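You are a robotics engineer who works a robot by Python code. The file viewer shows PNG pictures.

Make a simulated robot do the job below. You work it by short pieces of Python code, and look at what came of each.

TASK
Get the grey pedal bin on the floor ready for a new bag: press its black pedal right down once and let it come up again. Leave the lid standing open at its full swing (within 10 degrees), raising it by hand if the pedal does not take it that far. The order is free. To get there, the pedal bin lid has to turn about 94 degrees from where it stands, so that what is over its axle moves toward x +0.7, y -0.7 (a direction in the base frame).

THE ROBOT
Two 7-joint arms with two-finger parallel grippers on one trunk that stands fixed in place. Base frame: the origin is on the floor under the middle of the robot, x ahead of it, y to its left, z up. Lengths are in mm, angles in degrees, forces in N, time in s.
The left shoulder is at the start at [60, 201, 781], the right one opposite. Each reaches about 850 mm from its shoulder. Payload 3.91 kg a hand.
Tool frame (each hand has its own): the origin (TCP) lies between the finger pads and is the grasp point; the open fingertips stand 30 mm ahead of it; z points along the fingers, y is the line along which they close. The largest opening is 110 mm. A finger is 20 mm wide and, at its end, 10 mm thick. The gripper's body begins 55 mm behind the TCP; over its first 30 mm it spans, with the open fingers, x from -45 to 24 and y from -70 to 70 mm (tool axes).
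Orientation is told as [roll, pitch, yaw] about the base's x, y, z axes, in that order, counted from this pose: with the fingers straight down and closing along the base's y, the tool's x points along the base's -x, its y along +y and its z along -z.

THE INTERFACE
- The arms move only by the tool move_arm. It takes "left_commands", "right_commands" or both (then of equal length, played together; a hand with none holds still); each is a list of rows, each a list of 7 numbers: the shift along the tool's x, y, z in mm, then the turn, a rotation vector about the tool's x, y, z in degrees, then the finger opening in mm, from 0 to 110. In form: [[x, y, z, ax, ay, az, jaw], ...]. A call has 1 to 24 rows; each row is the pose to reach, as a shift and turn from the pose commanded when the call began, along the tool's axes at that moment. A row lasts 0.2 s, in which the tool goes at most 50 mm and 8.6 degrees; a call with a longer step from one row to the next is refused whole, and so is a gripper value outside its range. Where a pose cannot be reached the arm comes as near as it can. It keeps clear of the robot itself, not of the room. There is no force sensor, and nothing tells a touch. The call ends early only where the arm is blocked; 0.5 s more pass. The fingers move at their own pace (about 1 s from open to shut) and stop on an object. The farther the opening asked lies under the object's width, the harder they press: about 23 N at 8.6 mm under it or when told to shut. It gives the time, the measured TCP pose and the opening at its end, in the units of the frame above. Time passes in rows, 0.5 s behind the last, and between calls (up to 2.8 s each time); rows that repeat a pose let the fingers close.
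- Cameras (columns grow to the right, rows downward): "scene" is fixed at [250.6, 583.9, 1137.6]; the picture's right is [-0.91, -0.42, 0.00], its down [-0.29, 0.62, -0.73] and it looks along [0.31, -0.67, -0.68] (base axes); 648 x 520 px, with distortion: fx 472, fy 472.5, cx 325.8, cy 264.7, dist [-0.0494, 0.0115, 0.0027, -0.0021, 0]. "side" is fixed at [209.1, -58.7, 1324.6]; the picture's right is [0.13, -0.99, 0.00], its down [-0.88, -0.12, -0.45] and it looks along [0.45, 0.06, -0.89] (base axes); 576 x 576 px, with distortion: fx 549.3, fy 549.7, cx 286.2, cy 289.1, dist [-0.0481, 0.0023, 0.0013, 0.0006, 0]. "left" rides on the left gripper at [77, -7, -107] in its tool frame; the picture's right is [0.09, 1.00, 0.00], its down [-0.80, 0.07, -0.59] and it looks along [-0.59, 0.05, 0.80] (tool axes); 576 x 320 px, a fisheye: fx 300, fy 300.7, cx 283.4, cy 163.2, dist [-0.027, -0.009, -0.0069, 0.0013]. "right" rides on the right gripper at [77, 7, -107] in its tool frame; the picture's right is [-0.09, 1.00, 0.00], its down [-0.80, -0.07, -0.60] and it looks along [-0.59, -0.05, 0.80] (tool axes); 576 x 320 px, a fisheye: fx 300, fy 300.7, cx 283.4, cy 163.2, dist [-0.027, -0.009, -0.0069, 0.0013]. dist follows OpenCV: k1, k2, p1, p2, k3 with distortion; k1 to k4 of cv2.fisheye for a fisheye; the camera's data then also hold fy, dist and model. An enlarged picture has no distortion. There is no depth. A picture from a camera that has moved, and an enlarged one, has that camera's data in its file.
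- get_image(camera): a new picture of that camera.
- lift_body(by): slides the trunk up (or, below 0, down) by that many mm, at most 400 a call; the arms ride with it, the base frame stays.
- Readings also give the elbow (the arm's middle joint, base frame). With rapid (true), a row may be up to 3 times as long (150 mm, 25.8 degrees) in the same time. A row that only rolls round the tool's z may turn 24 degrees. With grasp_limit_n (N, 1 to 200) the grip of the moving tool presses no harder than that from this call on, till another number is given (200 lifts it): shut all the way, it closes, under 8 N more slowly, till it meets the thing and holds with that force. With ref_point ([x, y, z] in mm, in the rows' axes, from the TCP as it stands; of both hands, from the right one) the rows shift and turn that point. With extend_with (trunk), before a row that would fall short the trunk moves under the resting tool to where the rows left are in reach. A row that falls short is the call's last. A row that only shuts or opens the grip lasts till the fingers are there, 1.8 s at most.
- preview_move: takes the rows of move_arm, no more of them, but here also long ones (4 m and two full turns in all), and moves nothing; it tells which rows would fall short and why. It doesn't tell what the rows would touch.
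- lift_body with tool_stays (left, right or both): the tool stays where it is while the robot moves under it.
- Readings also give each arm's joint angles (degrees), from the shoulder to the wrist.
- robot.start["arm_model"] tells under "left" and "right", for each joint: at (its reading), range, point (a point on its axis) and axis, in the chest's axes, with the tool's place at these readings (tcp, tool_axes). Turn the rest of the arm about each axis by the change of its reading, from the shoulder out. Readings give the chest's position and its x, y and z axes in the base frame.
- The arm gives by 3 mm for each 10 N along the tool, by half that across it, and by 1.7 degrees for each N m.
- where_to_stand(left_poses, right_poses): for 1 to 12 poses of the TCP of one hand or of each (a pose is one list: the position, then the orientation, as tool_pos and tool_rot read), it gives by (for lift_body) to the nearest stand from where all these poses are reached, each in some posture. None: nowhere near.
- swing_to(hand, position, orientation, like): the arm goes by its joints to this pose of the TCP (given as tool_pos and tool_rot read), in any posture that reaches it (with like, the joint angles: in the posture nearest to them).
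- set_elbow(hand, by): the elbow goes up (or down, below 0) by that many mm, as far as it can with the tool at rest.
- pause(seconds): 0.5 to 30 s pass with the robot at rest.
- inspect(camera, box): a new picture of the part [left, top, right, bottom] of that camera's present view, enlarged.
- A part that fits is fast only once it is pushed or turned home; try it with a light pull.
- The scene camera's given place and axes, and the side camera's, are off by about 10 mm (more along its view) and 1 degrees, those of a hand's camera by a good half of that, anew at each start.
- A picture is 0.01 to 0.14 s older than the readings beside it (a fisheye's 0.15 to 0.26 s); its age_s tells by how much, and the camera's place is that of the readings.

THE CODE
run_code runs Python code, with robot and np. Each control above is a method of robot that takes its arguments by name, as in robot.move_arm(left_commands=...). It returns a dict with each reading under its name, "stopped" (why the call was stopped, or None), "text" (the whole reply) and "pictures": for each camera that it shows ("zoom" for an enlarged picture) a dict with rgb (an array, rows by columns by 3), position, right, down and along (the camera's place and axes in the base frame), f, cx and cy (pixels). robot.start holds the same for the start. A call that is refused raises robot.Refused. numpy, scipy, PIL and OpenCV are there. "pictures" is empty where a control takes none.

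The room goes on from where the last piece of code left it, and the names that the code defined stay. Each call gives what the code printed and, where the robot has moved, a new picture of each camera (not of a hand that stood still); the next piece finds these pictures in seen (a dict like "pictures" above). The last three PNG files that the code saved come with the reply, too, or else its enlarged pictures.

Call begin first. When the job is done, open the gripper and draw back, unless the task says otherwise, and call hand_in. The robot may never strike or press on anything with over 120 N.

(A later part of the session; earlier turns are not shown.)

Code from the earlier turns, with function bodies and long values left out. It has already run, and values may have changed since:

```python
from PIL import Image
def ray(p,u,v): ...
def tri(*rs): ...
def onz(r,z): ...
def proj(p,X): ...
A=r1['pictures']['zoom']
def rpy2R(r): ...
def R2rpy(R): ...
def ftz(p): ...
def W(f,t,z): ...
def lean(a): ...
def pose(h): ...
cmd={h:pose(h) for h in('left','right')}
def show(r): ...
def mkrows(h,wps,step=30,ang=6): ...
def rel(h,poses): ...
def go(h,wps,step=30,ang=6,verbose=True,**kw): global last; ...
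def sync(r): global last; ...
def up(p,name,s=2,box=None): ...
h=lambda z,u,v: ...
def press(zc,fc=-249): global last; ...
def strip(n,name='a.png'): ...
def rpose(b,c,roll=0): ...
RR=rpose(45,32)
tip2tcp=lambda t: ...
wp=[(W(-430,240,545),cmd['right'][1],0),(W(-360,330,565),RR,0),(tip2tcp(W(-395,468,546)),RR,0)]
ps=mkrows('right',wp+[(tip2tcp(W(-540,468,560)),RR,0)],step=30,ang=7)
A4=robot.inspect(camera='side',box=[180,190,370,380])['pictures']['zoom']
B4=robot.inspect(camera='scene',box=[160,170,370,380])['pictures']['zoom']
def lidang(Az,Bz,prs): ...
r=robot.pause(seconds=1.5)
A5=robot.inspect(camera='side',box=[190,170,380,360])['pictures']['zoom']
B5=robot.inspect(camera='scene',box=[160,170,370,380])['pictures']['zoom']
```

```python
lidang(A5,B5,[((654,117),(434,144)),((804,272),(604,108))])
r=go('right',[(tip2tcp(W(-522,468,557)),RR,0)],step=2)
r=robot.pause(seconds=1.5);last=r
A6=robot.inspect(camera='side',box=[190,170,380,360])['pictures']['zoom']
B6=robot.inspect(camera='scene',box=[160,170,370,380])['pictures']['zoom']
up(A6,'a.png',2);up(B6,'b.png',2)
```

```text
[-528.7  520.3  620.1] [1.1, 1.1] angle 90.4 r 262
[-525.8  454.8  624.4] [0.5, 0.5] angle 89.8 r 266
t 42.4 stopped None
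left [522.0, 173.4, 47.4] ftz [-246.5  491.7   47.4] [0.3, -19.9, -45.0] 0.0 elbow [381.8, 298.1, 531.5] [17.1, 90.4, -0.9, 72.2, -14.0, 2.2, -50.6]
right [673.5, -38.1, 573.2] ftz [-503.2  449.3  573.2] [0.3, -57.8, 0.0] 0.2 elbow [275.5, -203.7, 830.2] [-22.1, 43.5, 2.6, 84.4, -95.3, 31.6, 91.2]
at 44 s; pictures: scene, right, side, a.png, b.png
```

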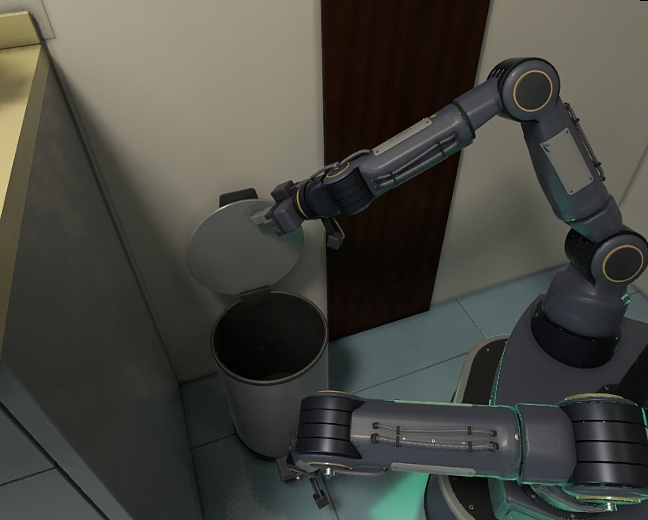

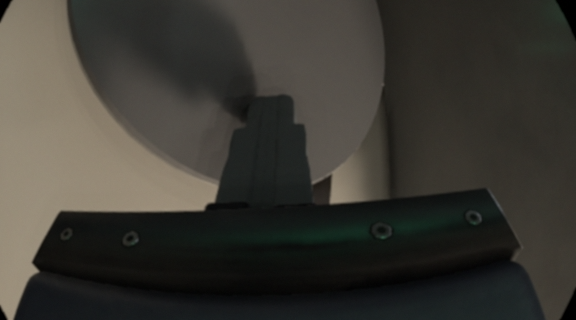

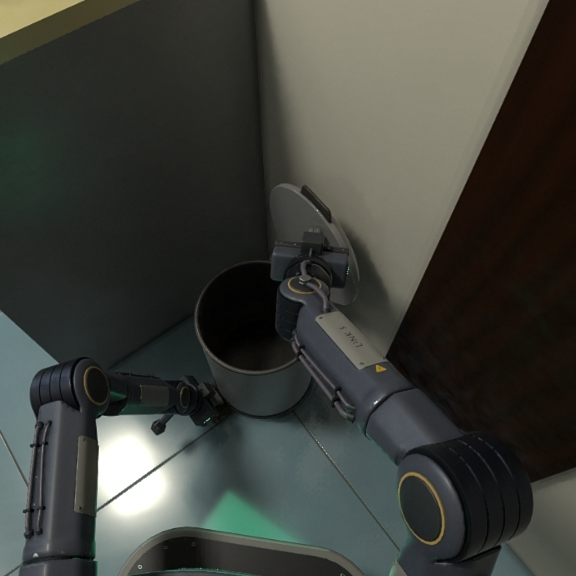

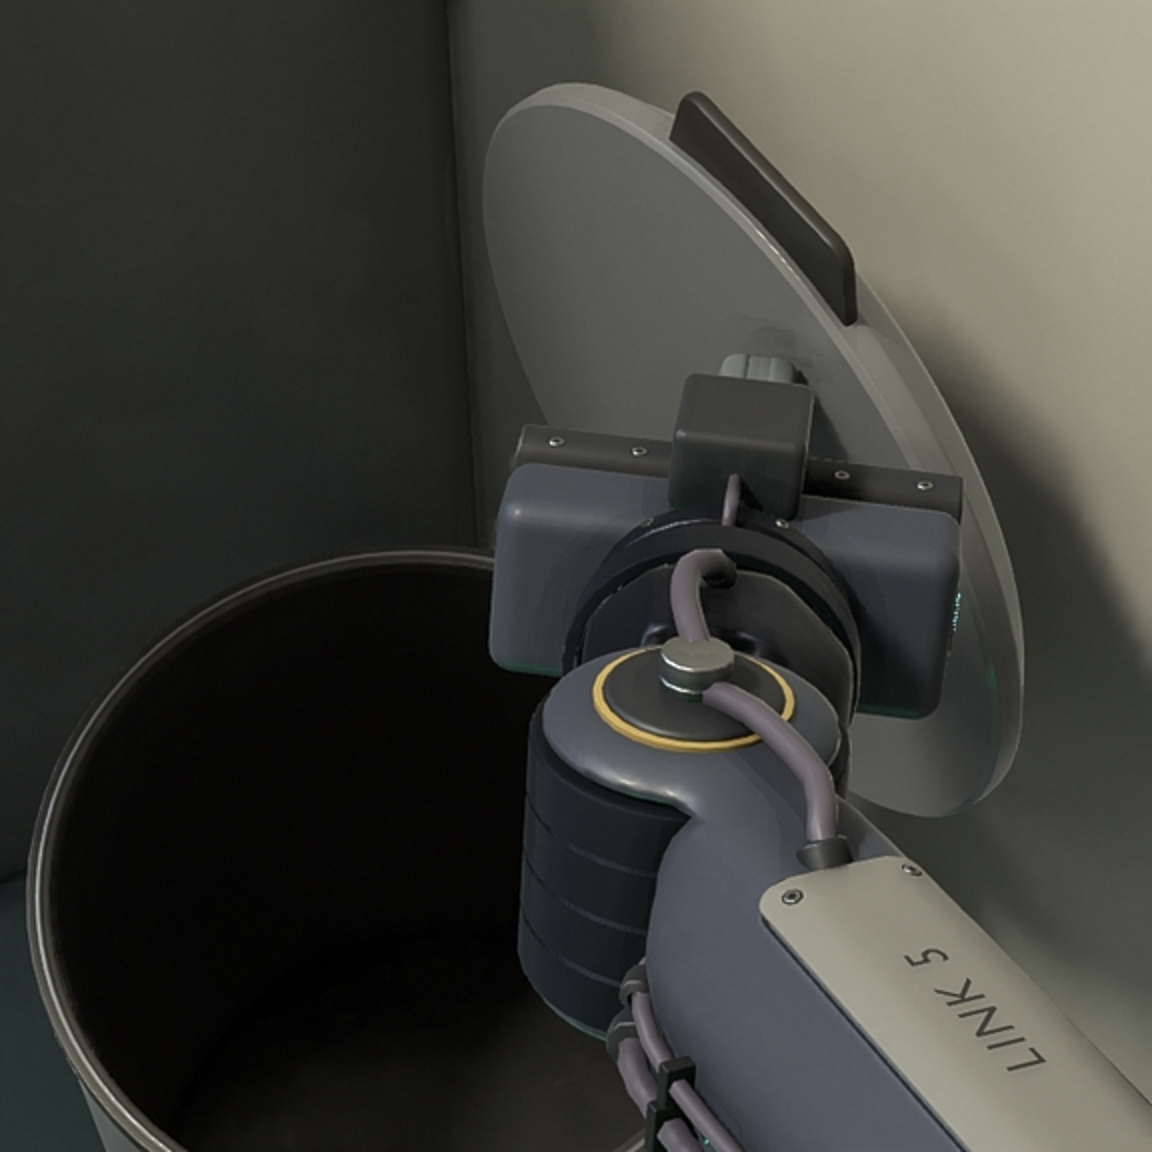

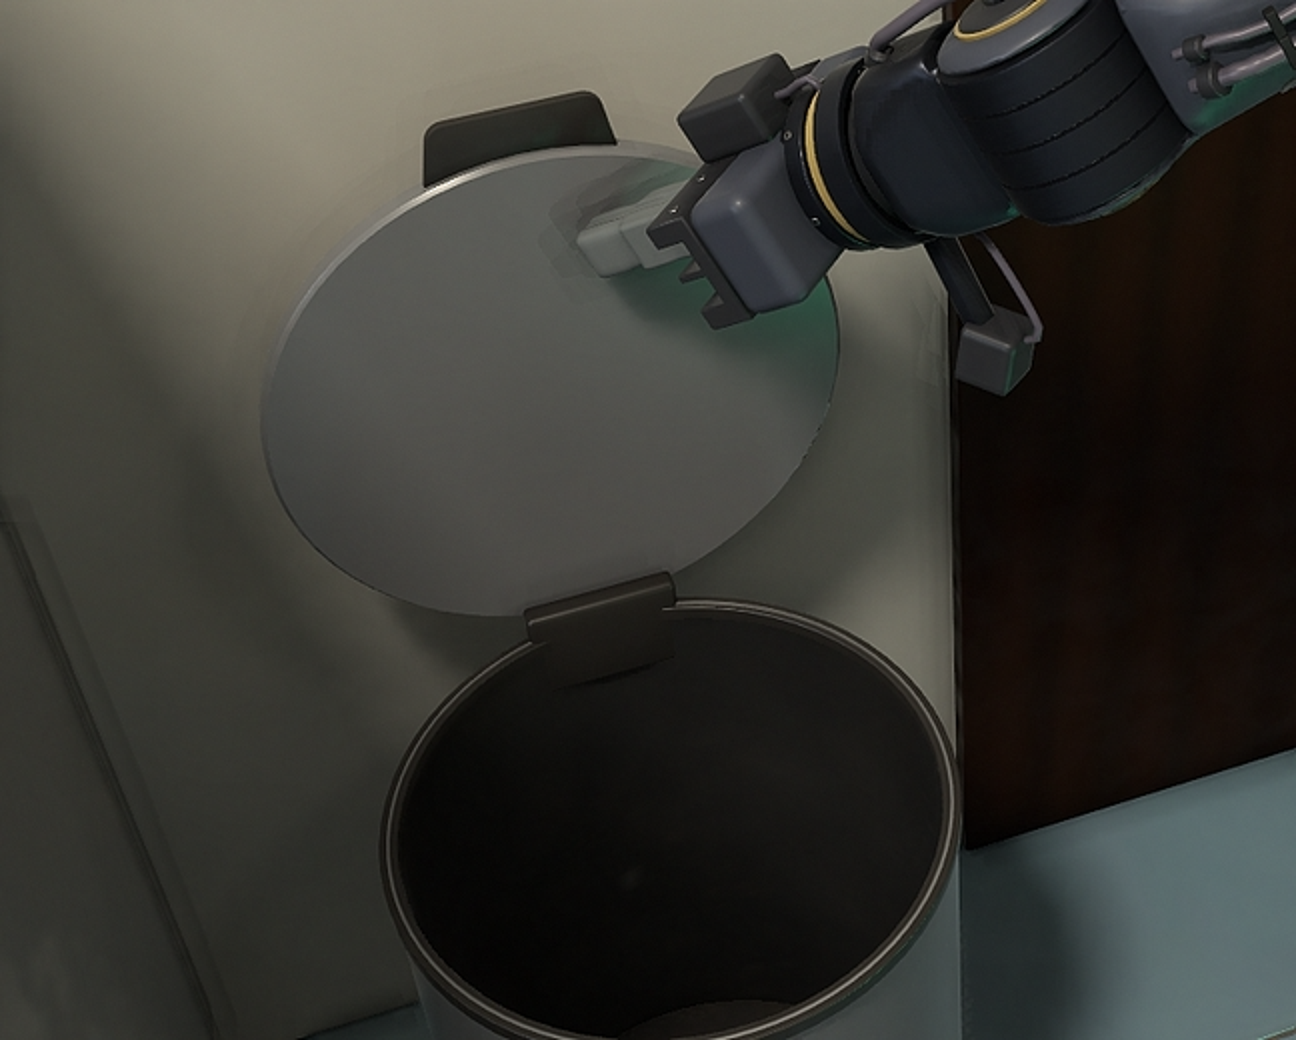

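```python
lidang(A6,B6,[((696,92),(427,125)),((848,247),(595,89))])
r=go('right',[(tip2tcp(W(-497,468,557)),RR,0)],step=4,verbose=False)
r=go('left',[(W(-247,490,50),lean(20),0),(W(-245,490,85),lean(20),0)],step=3,verbose=False)
r=go('left',[(W(-225,490,125),lean(20),0)],step=15)
r=robot.pause(seconds=3);last=r
A7=robot.inspect(camera='side',box=[190,170,380,360])['pictures']['zoom']
B7=robot.inspect(camera='scene',box=[160,170,370,380])['pictures']['zoom']
z7=robot.inspect(camera='left',box=[170,0,400,230])['pictures']['zoom']
up(A7,'a.png',2);up(B7,'b.png',2);up(z7,'c.png',2)
```

```text
[-542.7  520.3  619.7] [1.2, 1.2] angle 93.4 r 262
[-540.2  454.6  623.9] [0.1, 0.1] angle 92.8 r 266
t 50.3 stopped None
left [502.7, 188.8, 122.8] ftz [-222.   489.   122.8] [0.5, -20.1, -45.1] 0.0 elbow [376.8, 311.6, 611.0] [15.6, 76.5, -1.8, 88.6, -13.9, -0.6, -49.5]
right [656.2, -19.6, 574.7] ftz [-477.9  450.1  574.7] [0.3, -57.7, 0.0] 0.2 elbow [271.2, -196.0, 833.9] [-24.6, 43.0, 2.8, 86.7, -96.2, 34.0, 94.2]
at 53 s; pictures: scene, right, left, side, a.png, b.png, c.png
```

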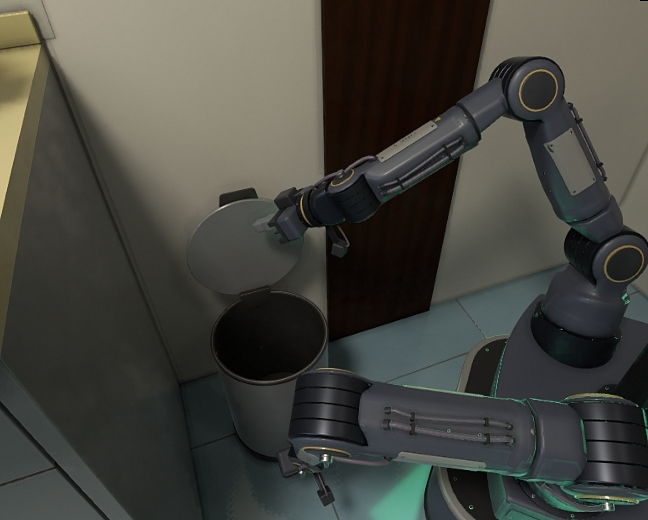

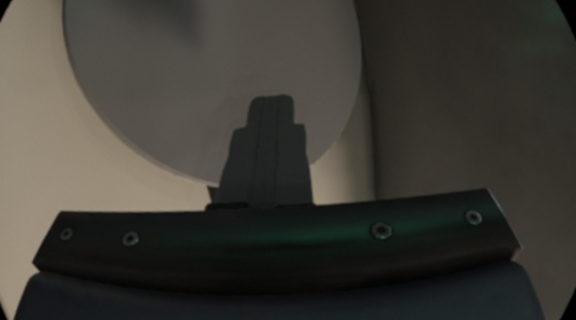

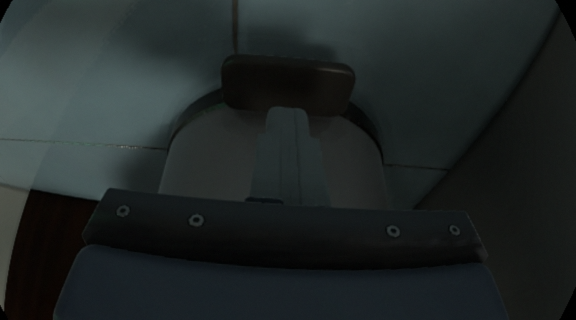

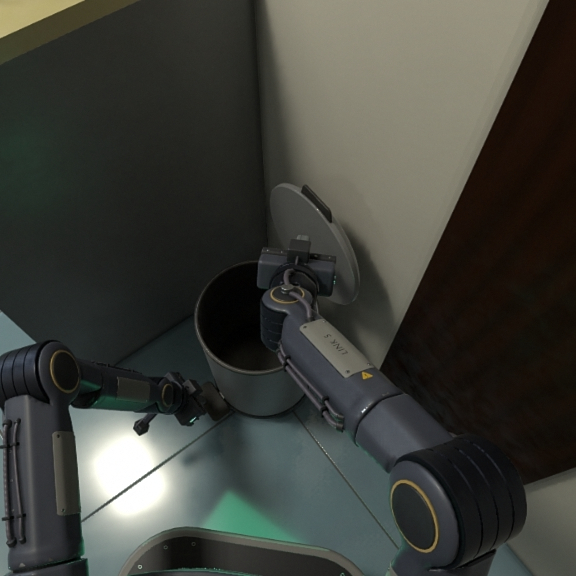

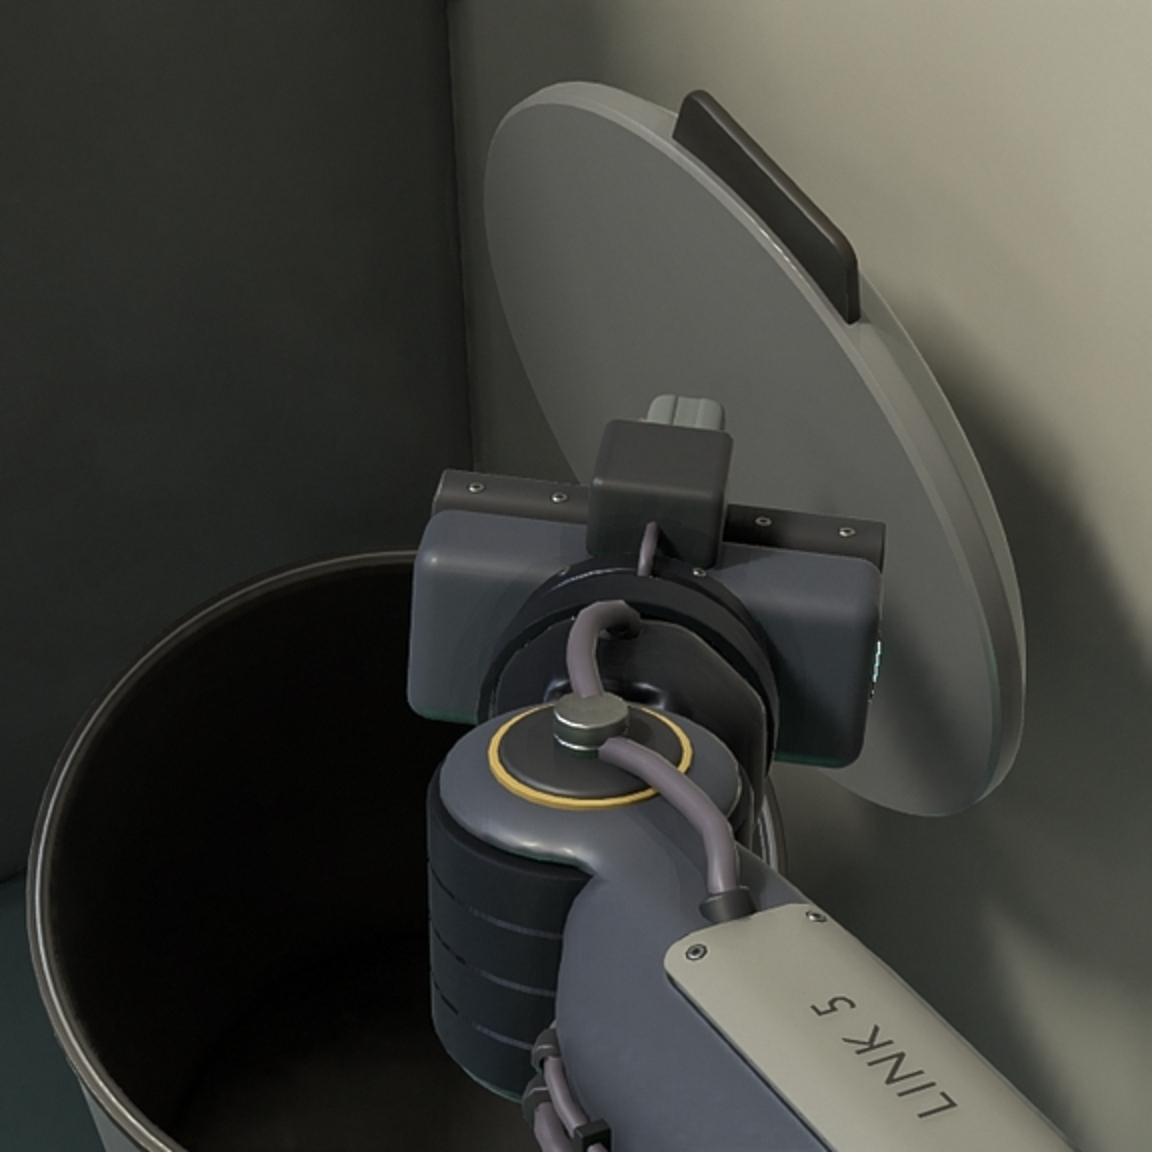

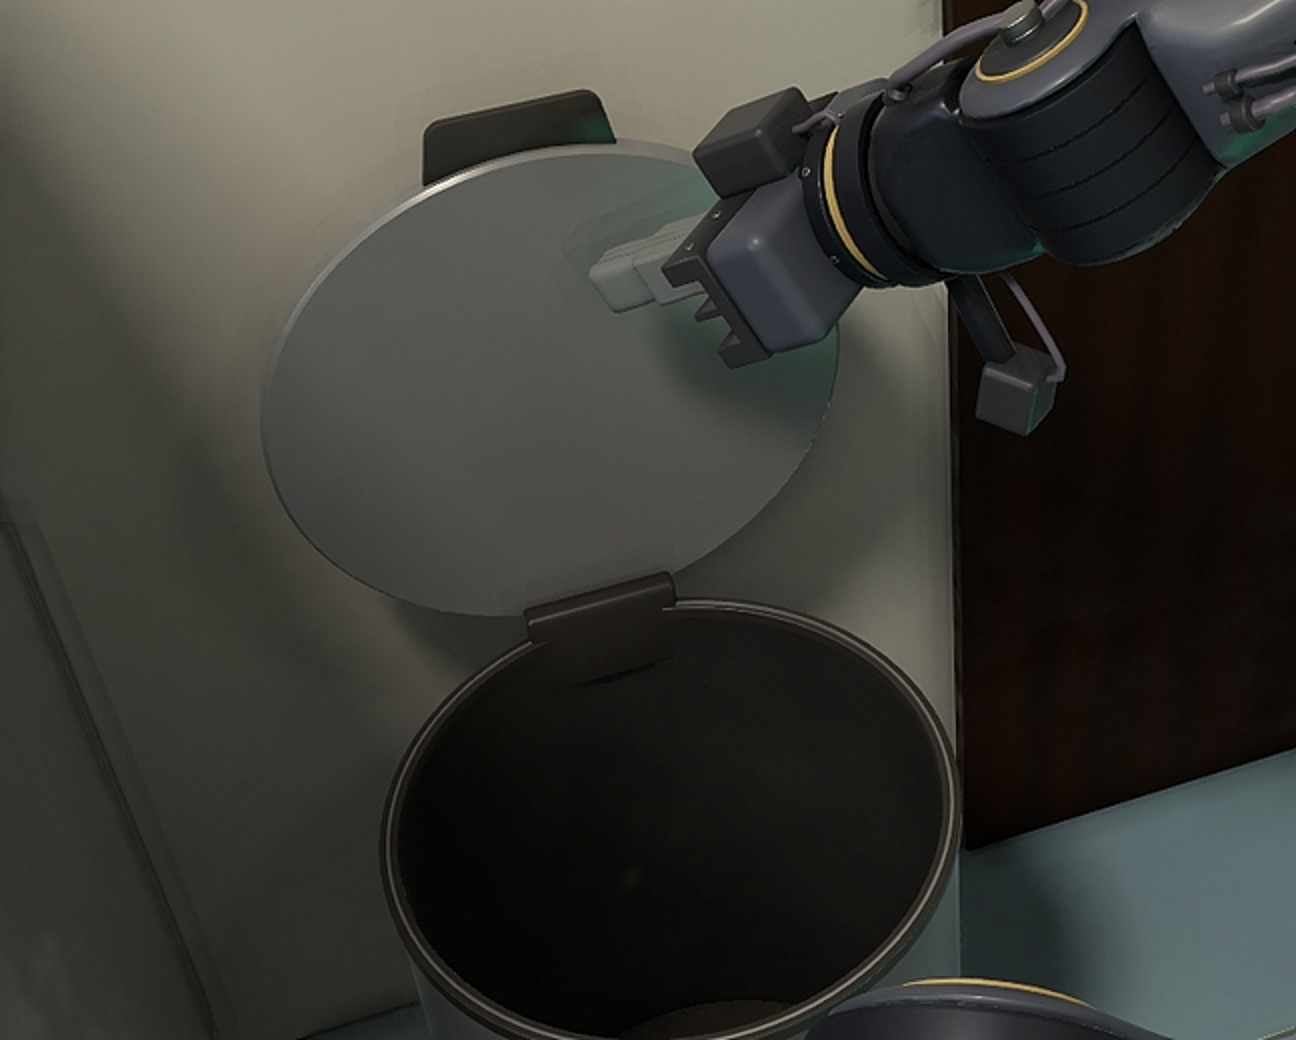

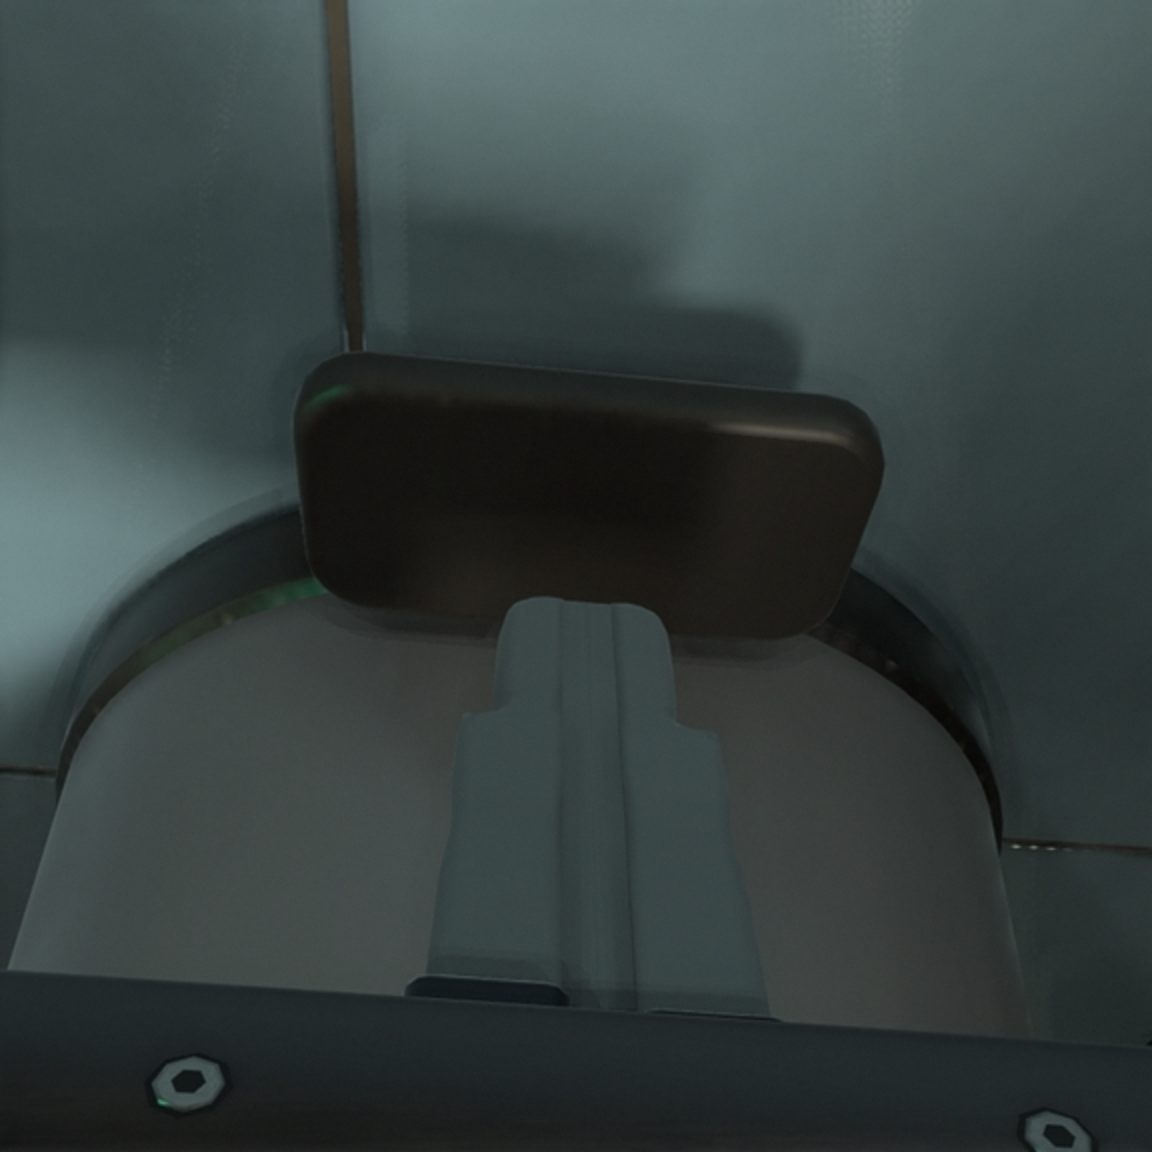

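```python
r=go('right',[(W(-400,400,580),RR,0),(W(-380,270,600),rpose(45,55),0)],step=25,verbose=False)
r=go('right',[(W(-380,270,600),rpose(45,55),110)],verbose=False)
r=go('left',[(W(-150,483,160),lean(20),0),(W(-130,483,400),lean(15),110),(W(-115,470,560),lean(5),110)],step=25)
r=robot.pause(seconds=10);last=r
A8=robot.inspect(camera='side',box=[190,170,380,360])['pictures']['zoom']
A9=robot.inspect(camera='side',box=[165,240,355,430])['pictures']['zoom']
up(A8,'a.png',2)
Image.fromarray(np.hstack([A['rgb'],A9['rgb']])).save('b.png')
```

```text
t 61.8 stopped None
left [408.1, 254.6, 556.7] ftz [-108.5  468.6  556.7] [0.4, -5.3, -44.7] 109.7 elbow [109.6, 314.1, 881.2] [-5.0, 8.2, -4.3, 105.9, -18.1, 63.1, -36.8]
right [455.7, -77.7, 600.1] ftz [-377.2  267.3  600.1] [0.1, -34.8, 0.3] 110.0 elbow [133.7, -287.0, 883.2] [-22.7, 13.8, 12.7, 111.4, -54.0, 47.4, 63.4]
at 72 s; pictures: scene, right, left, side, a.png, b.png
```

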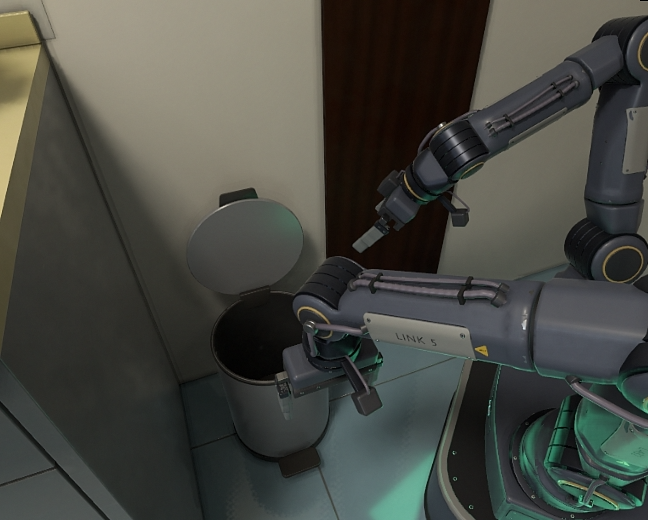

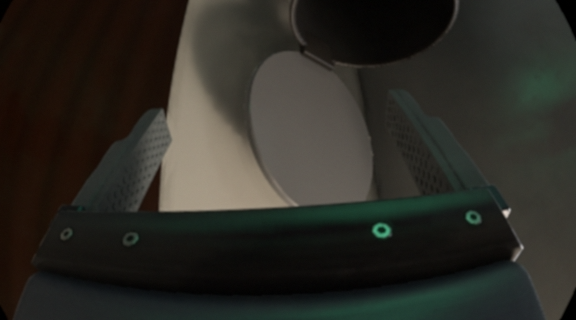

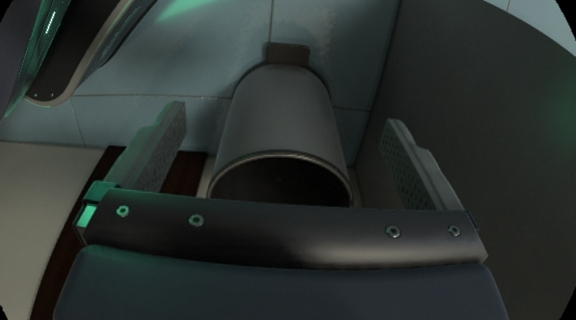

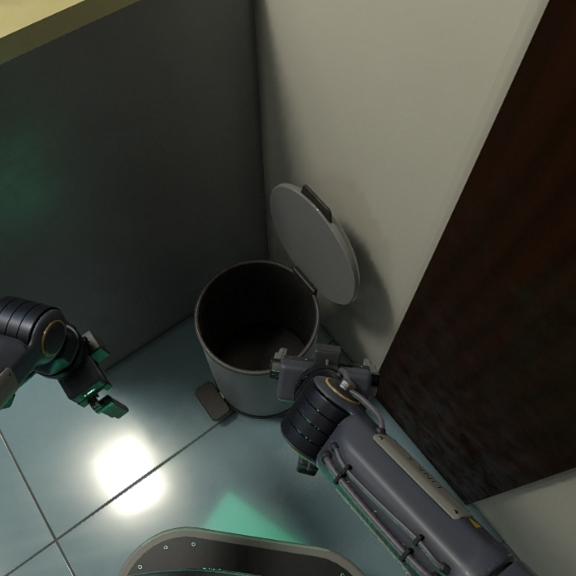

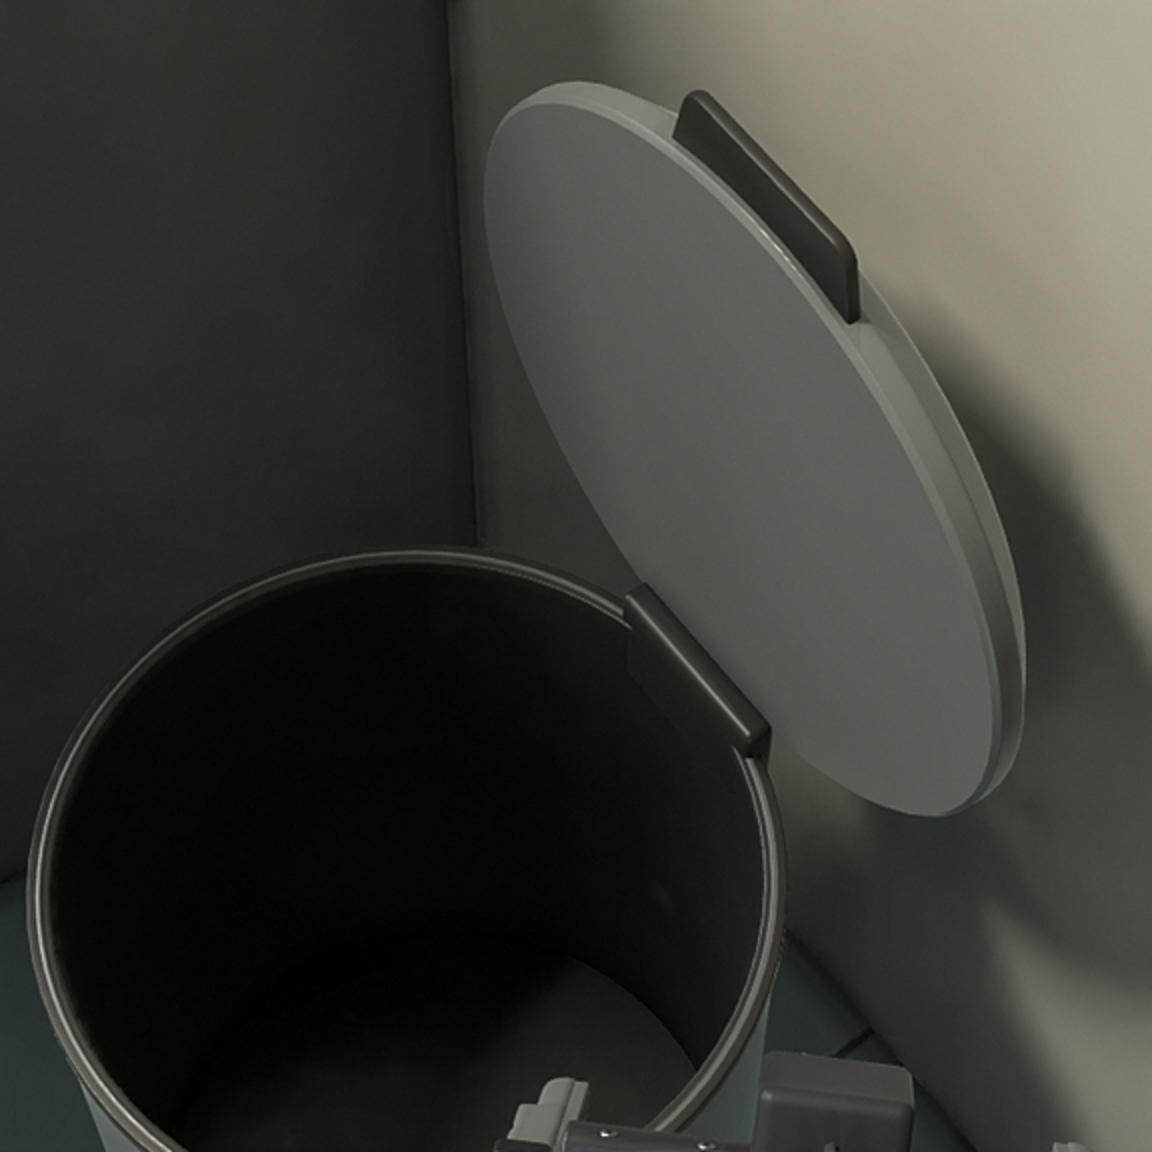

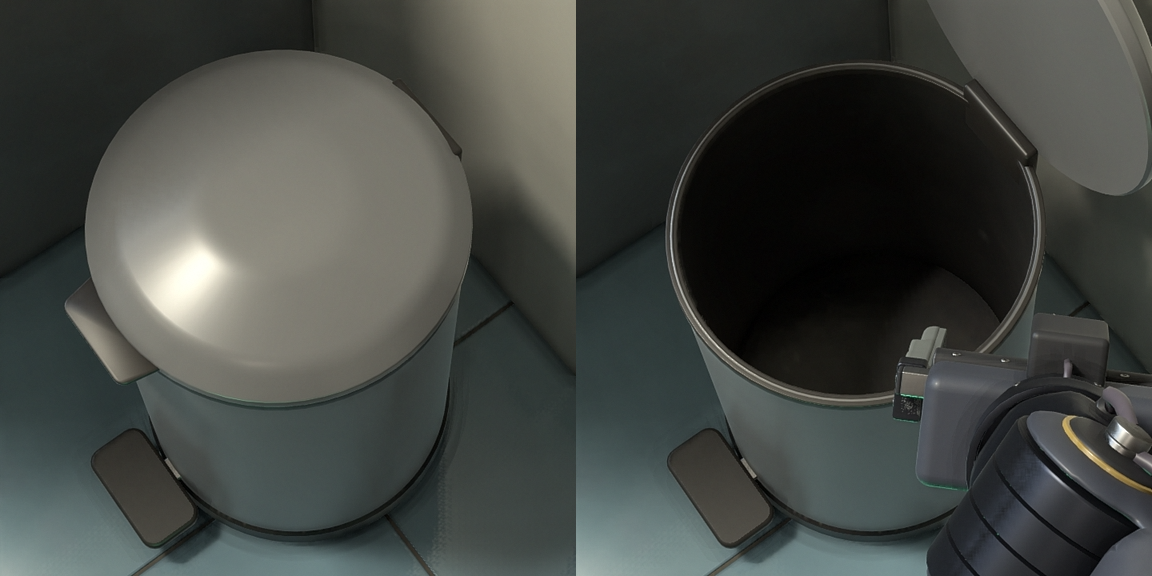

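Request:
hand_in()

```text
Handed in.
```

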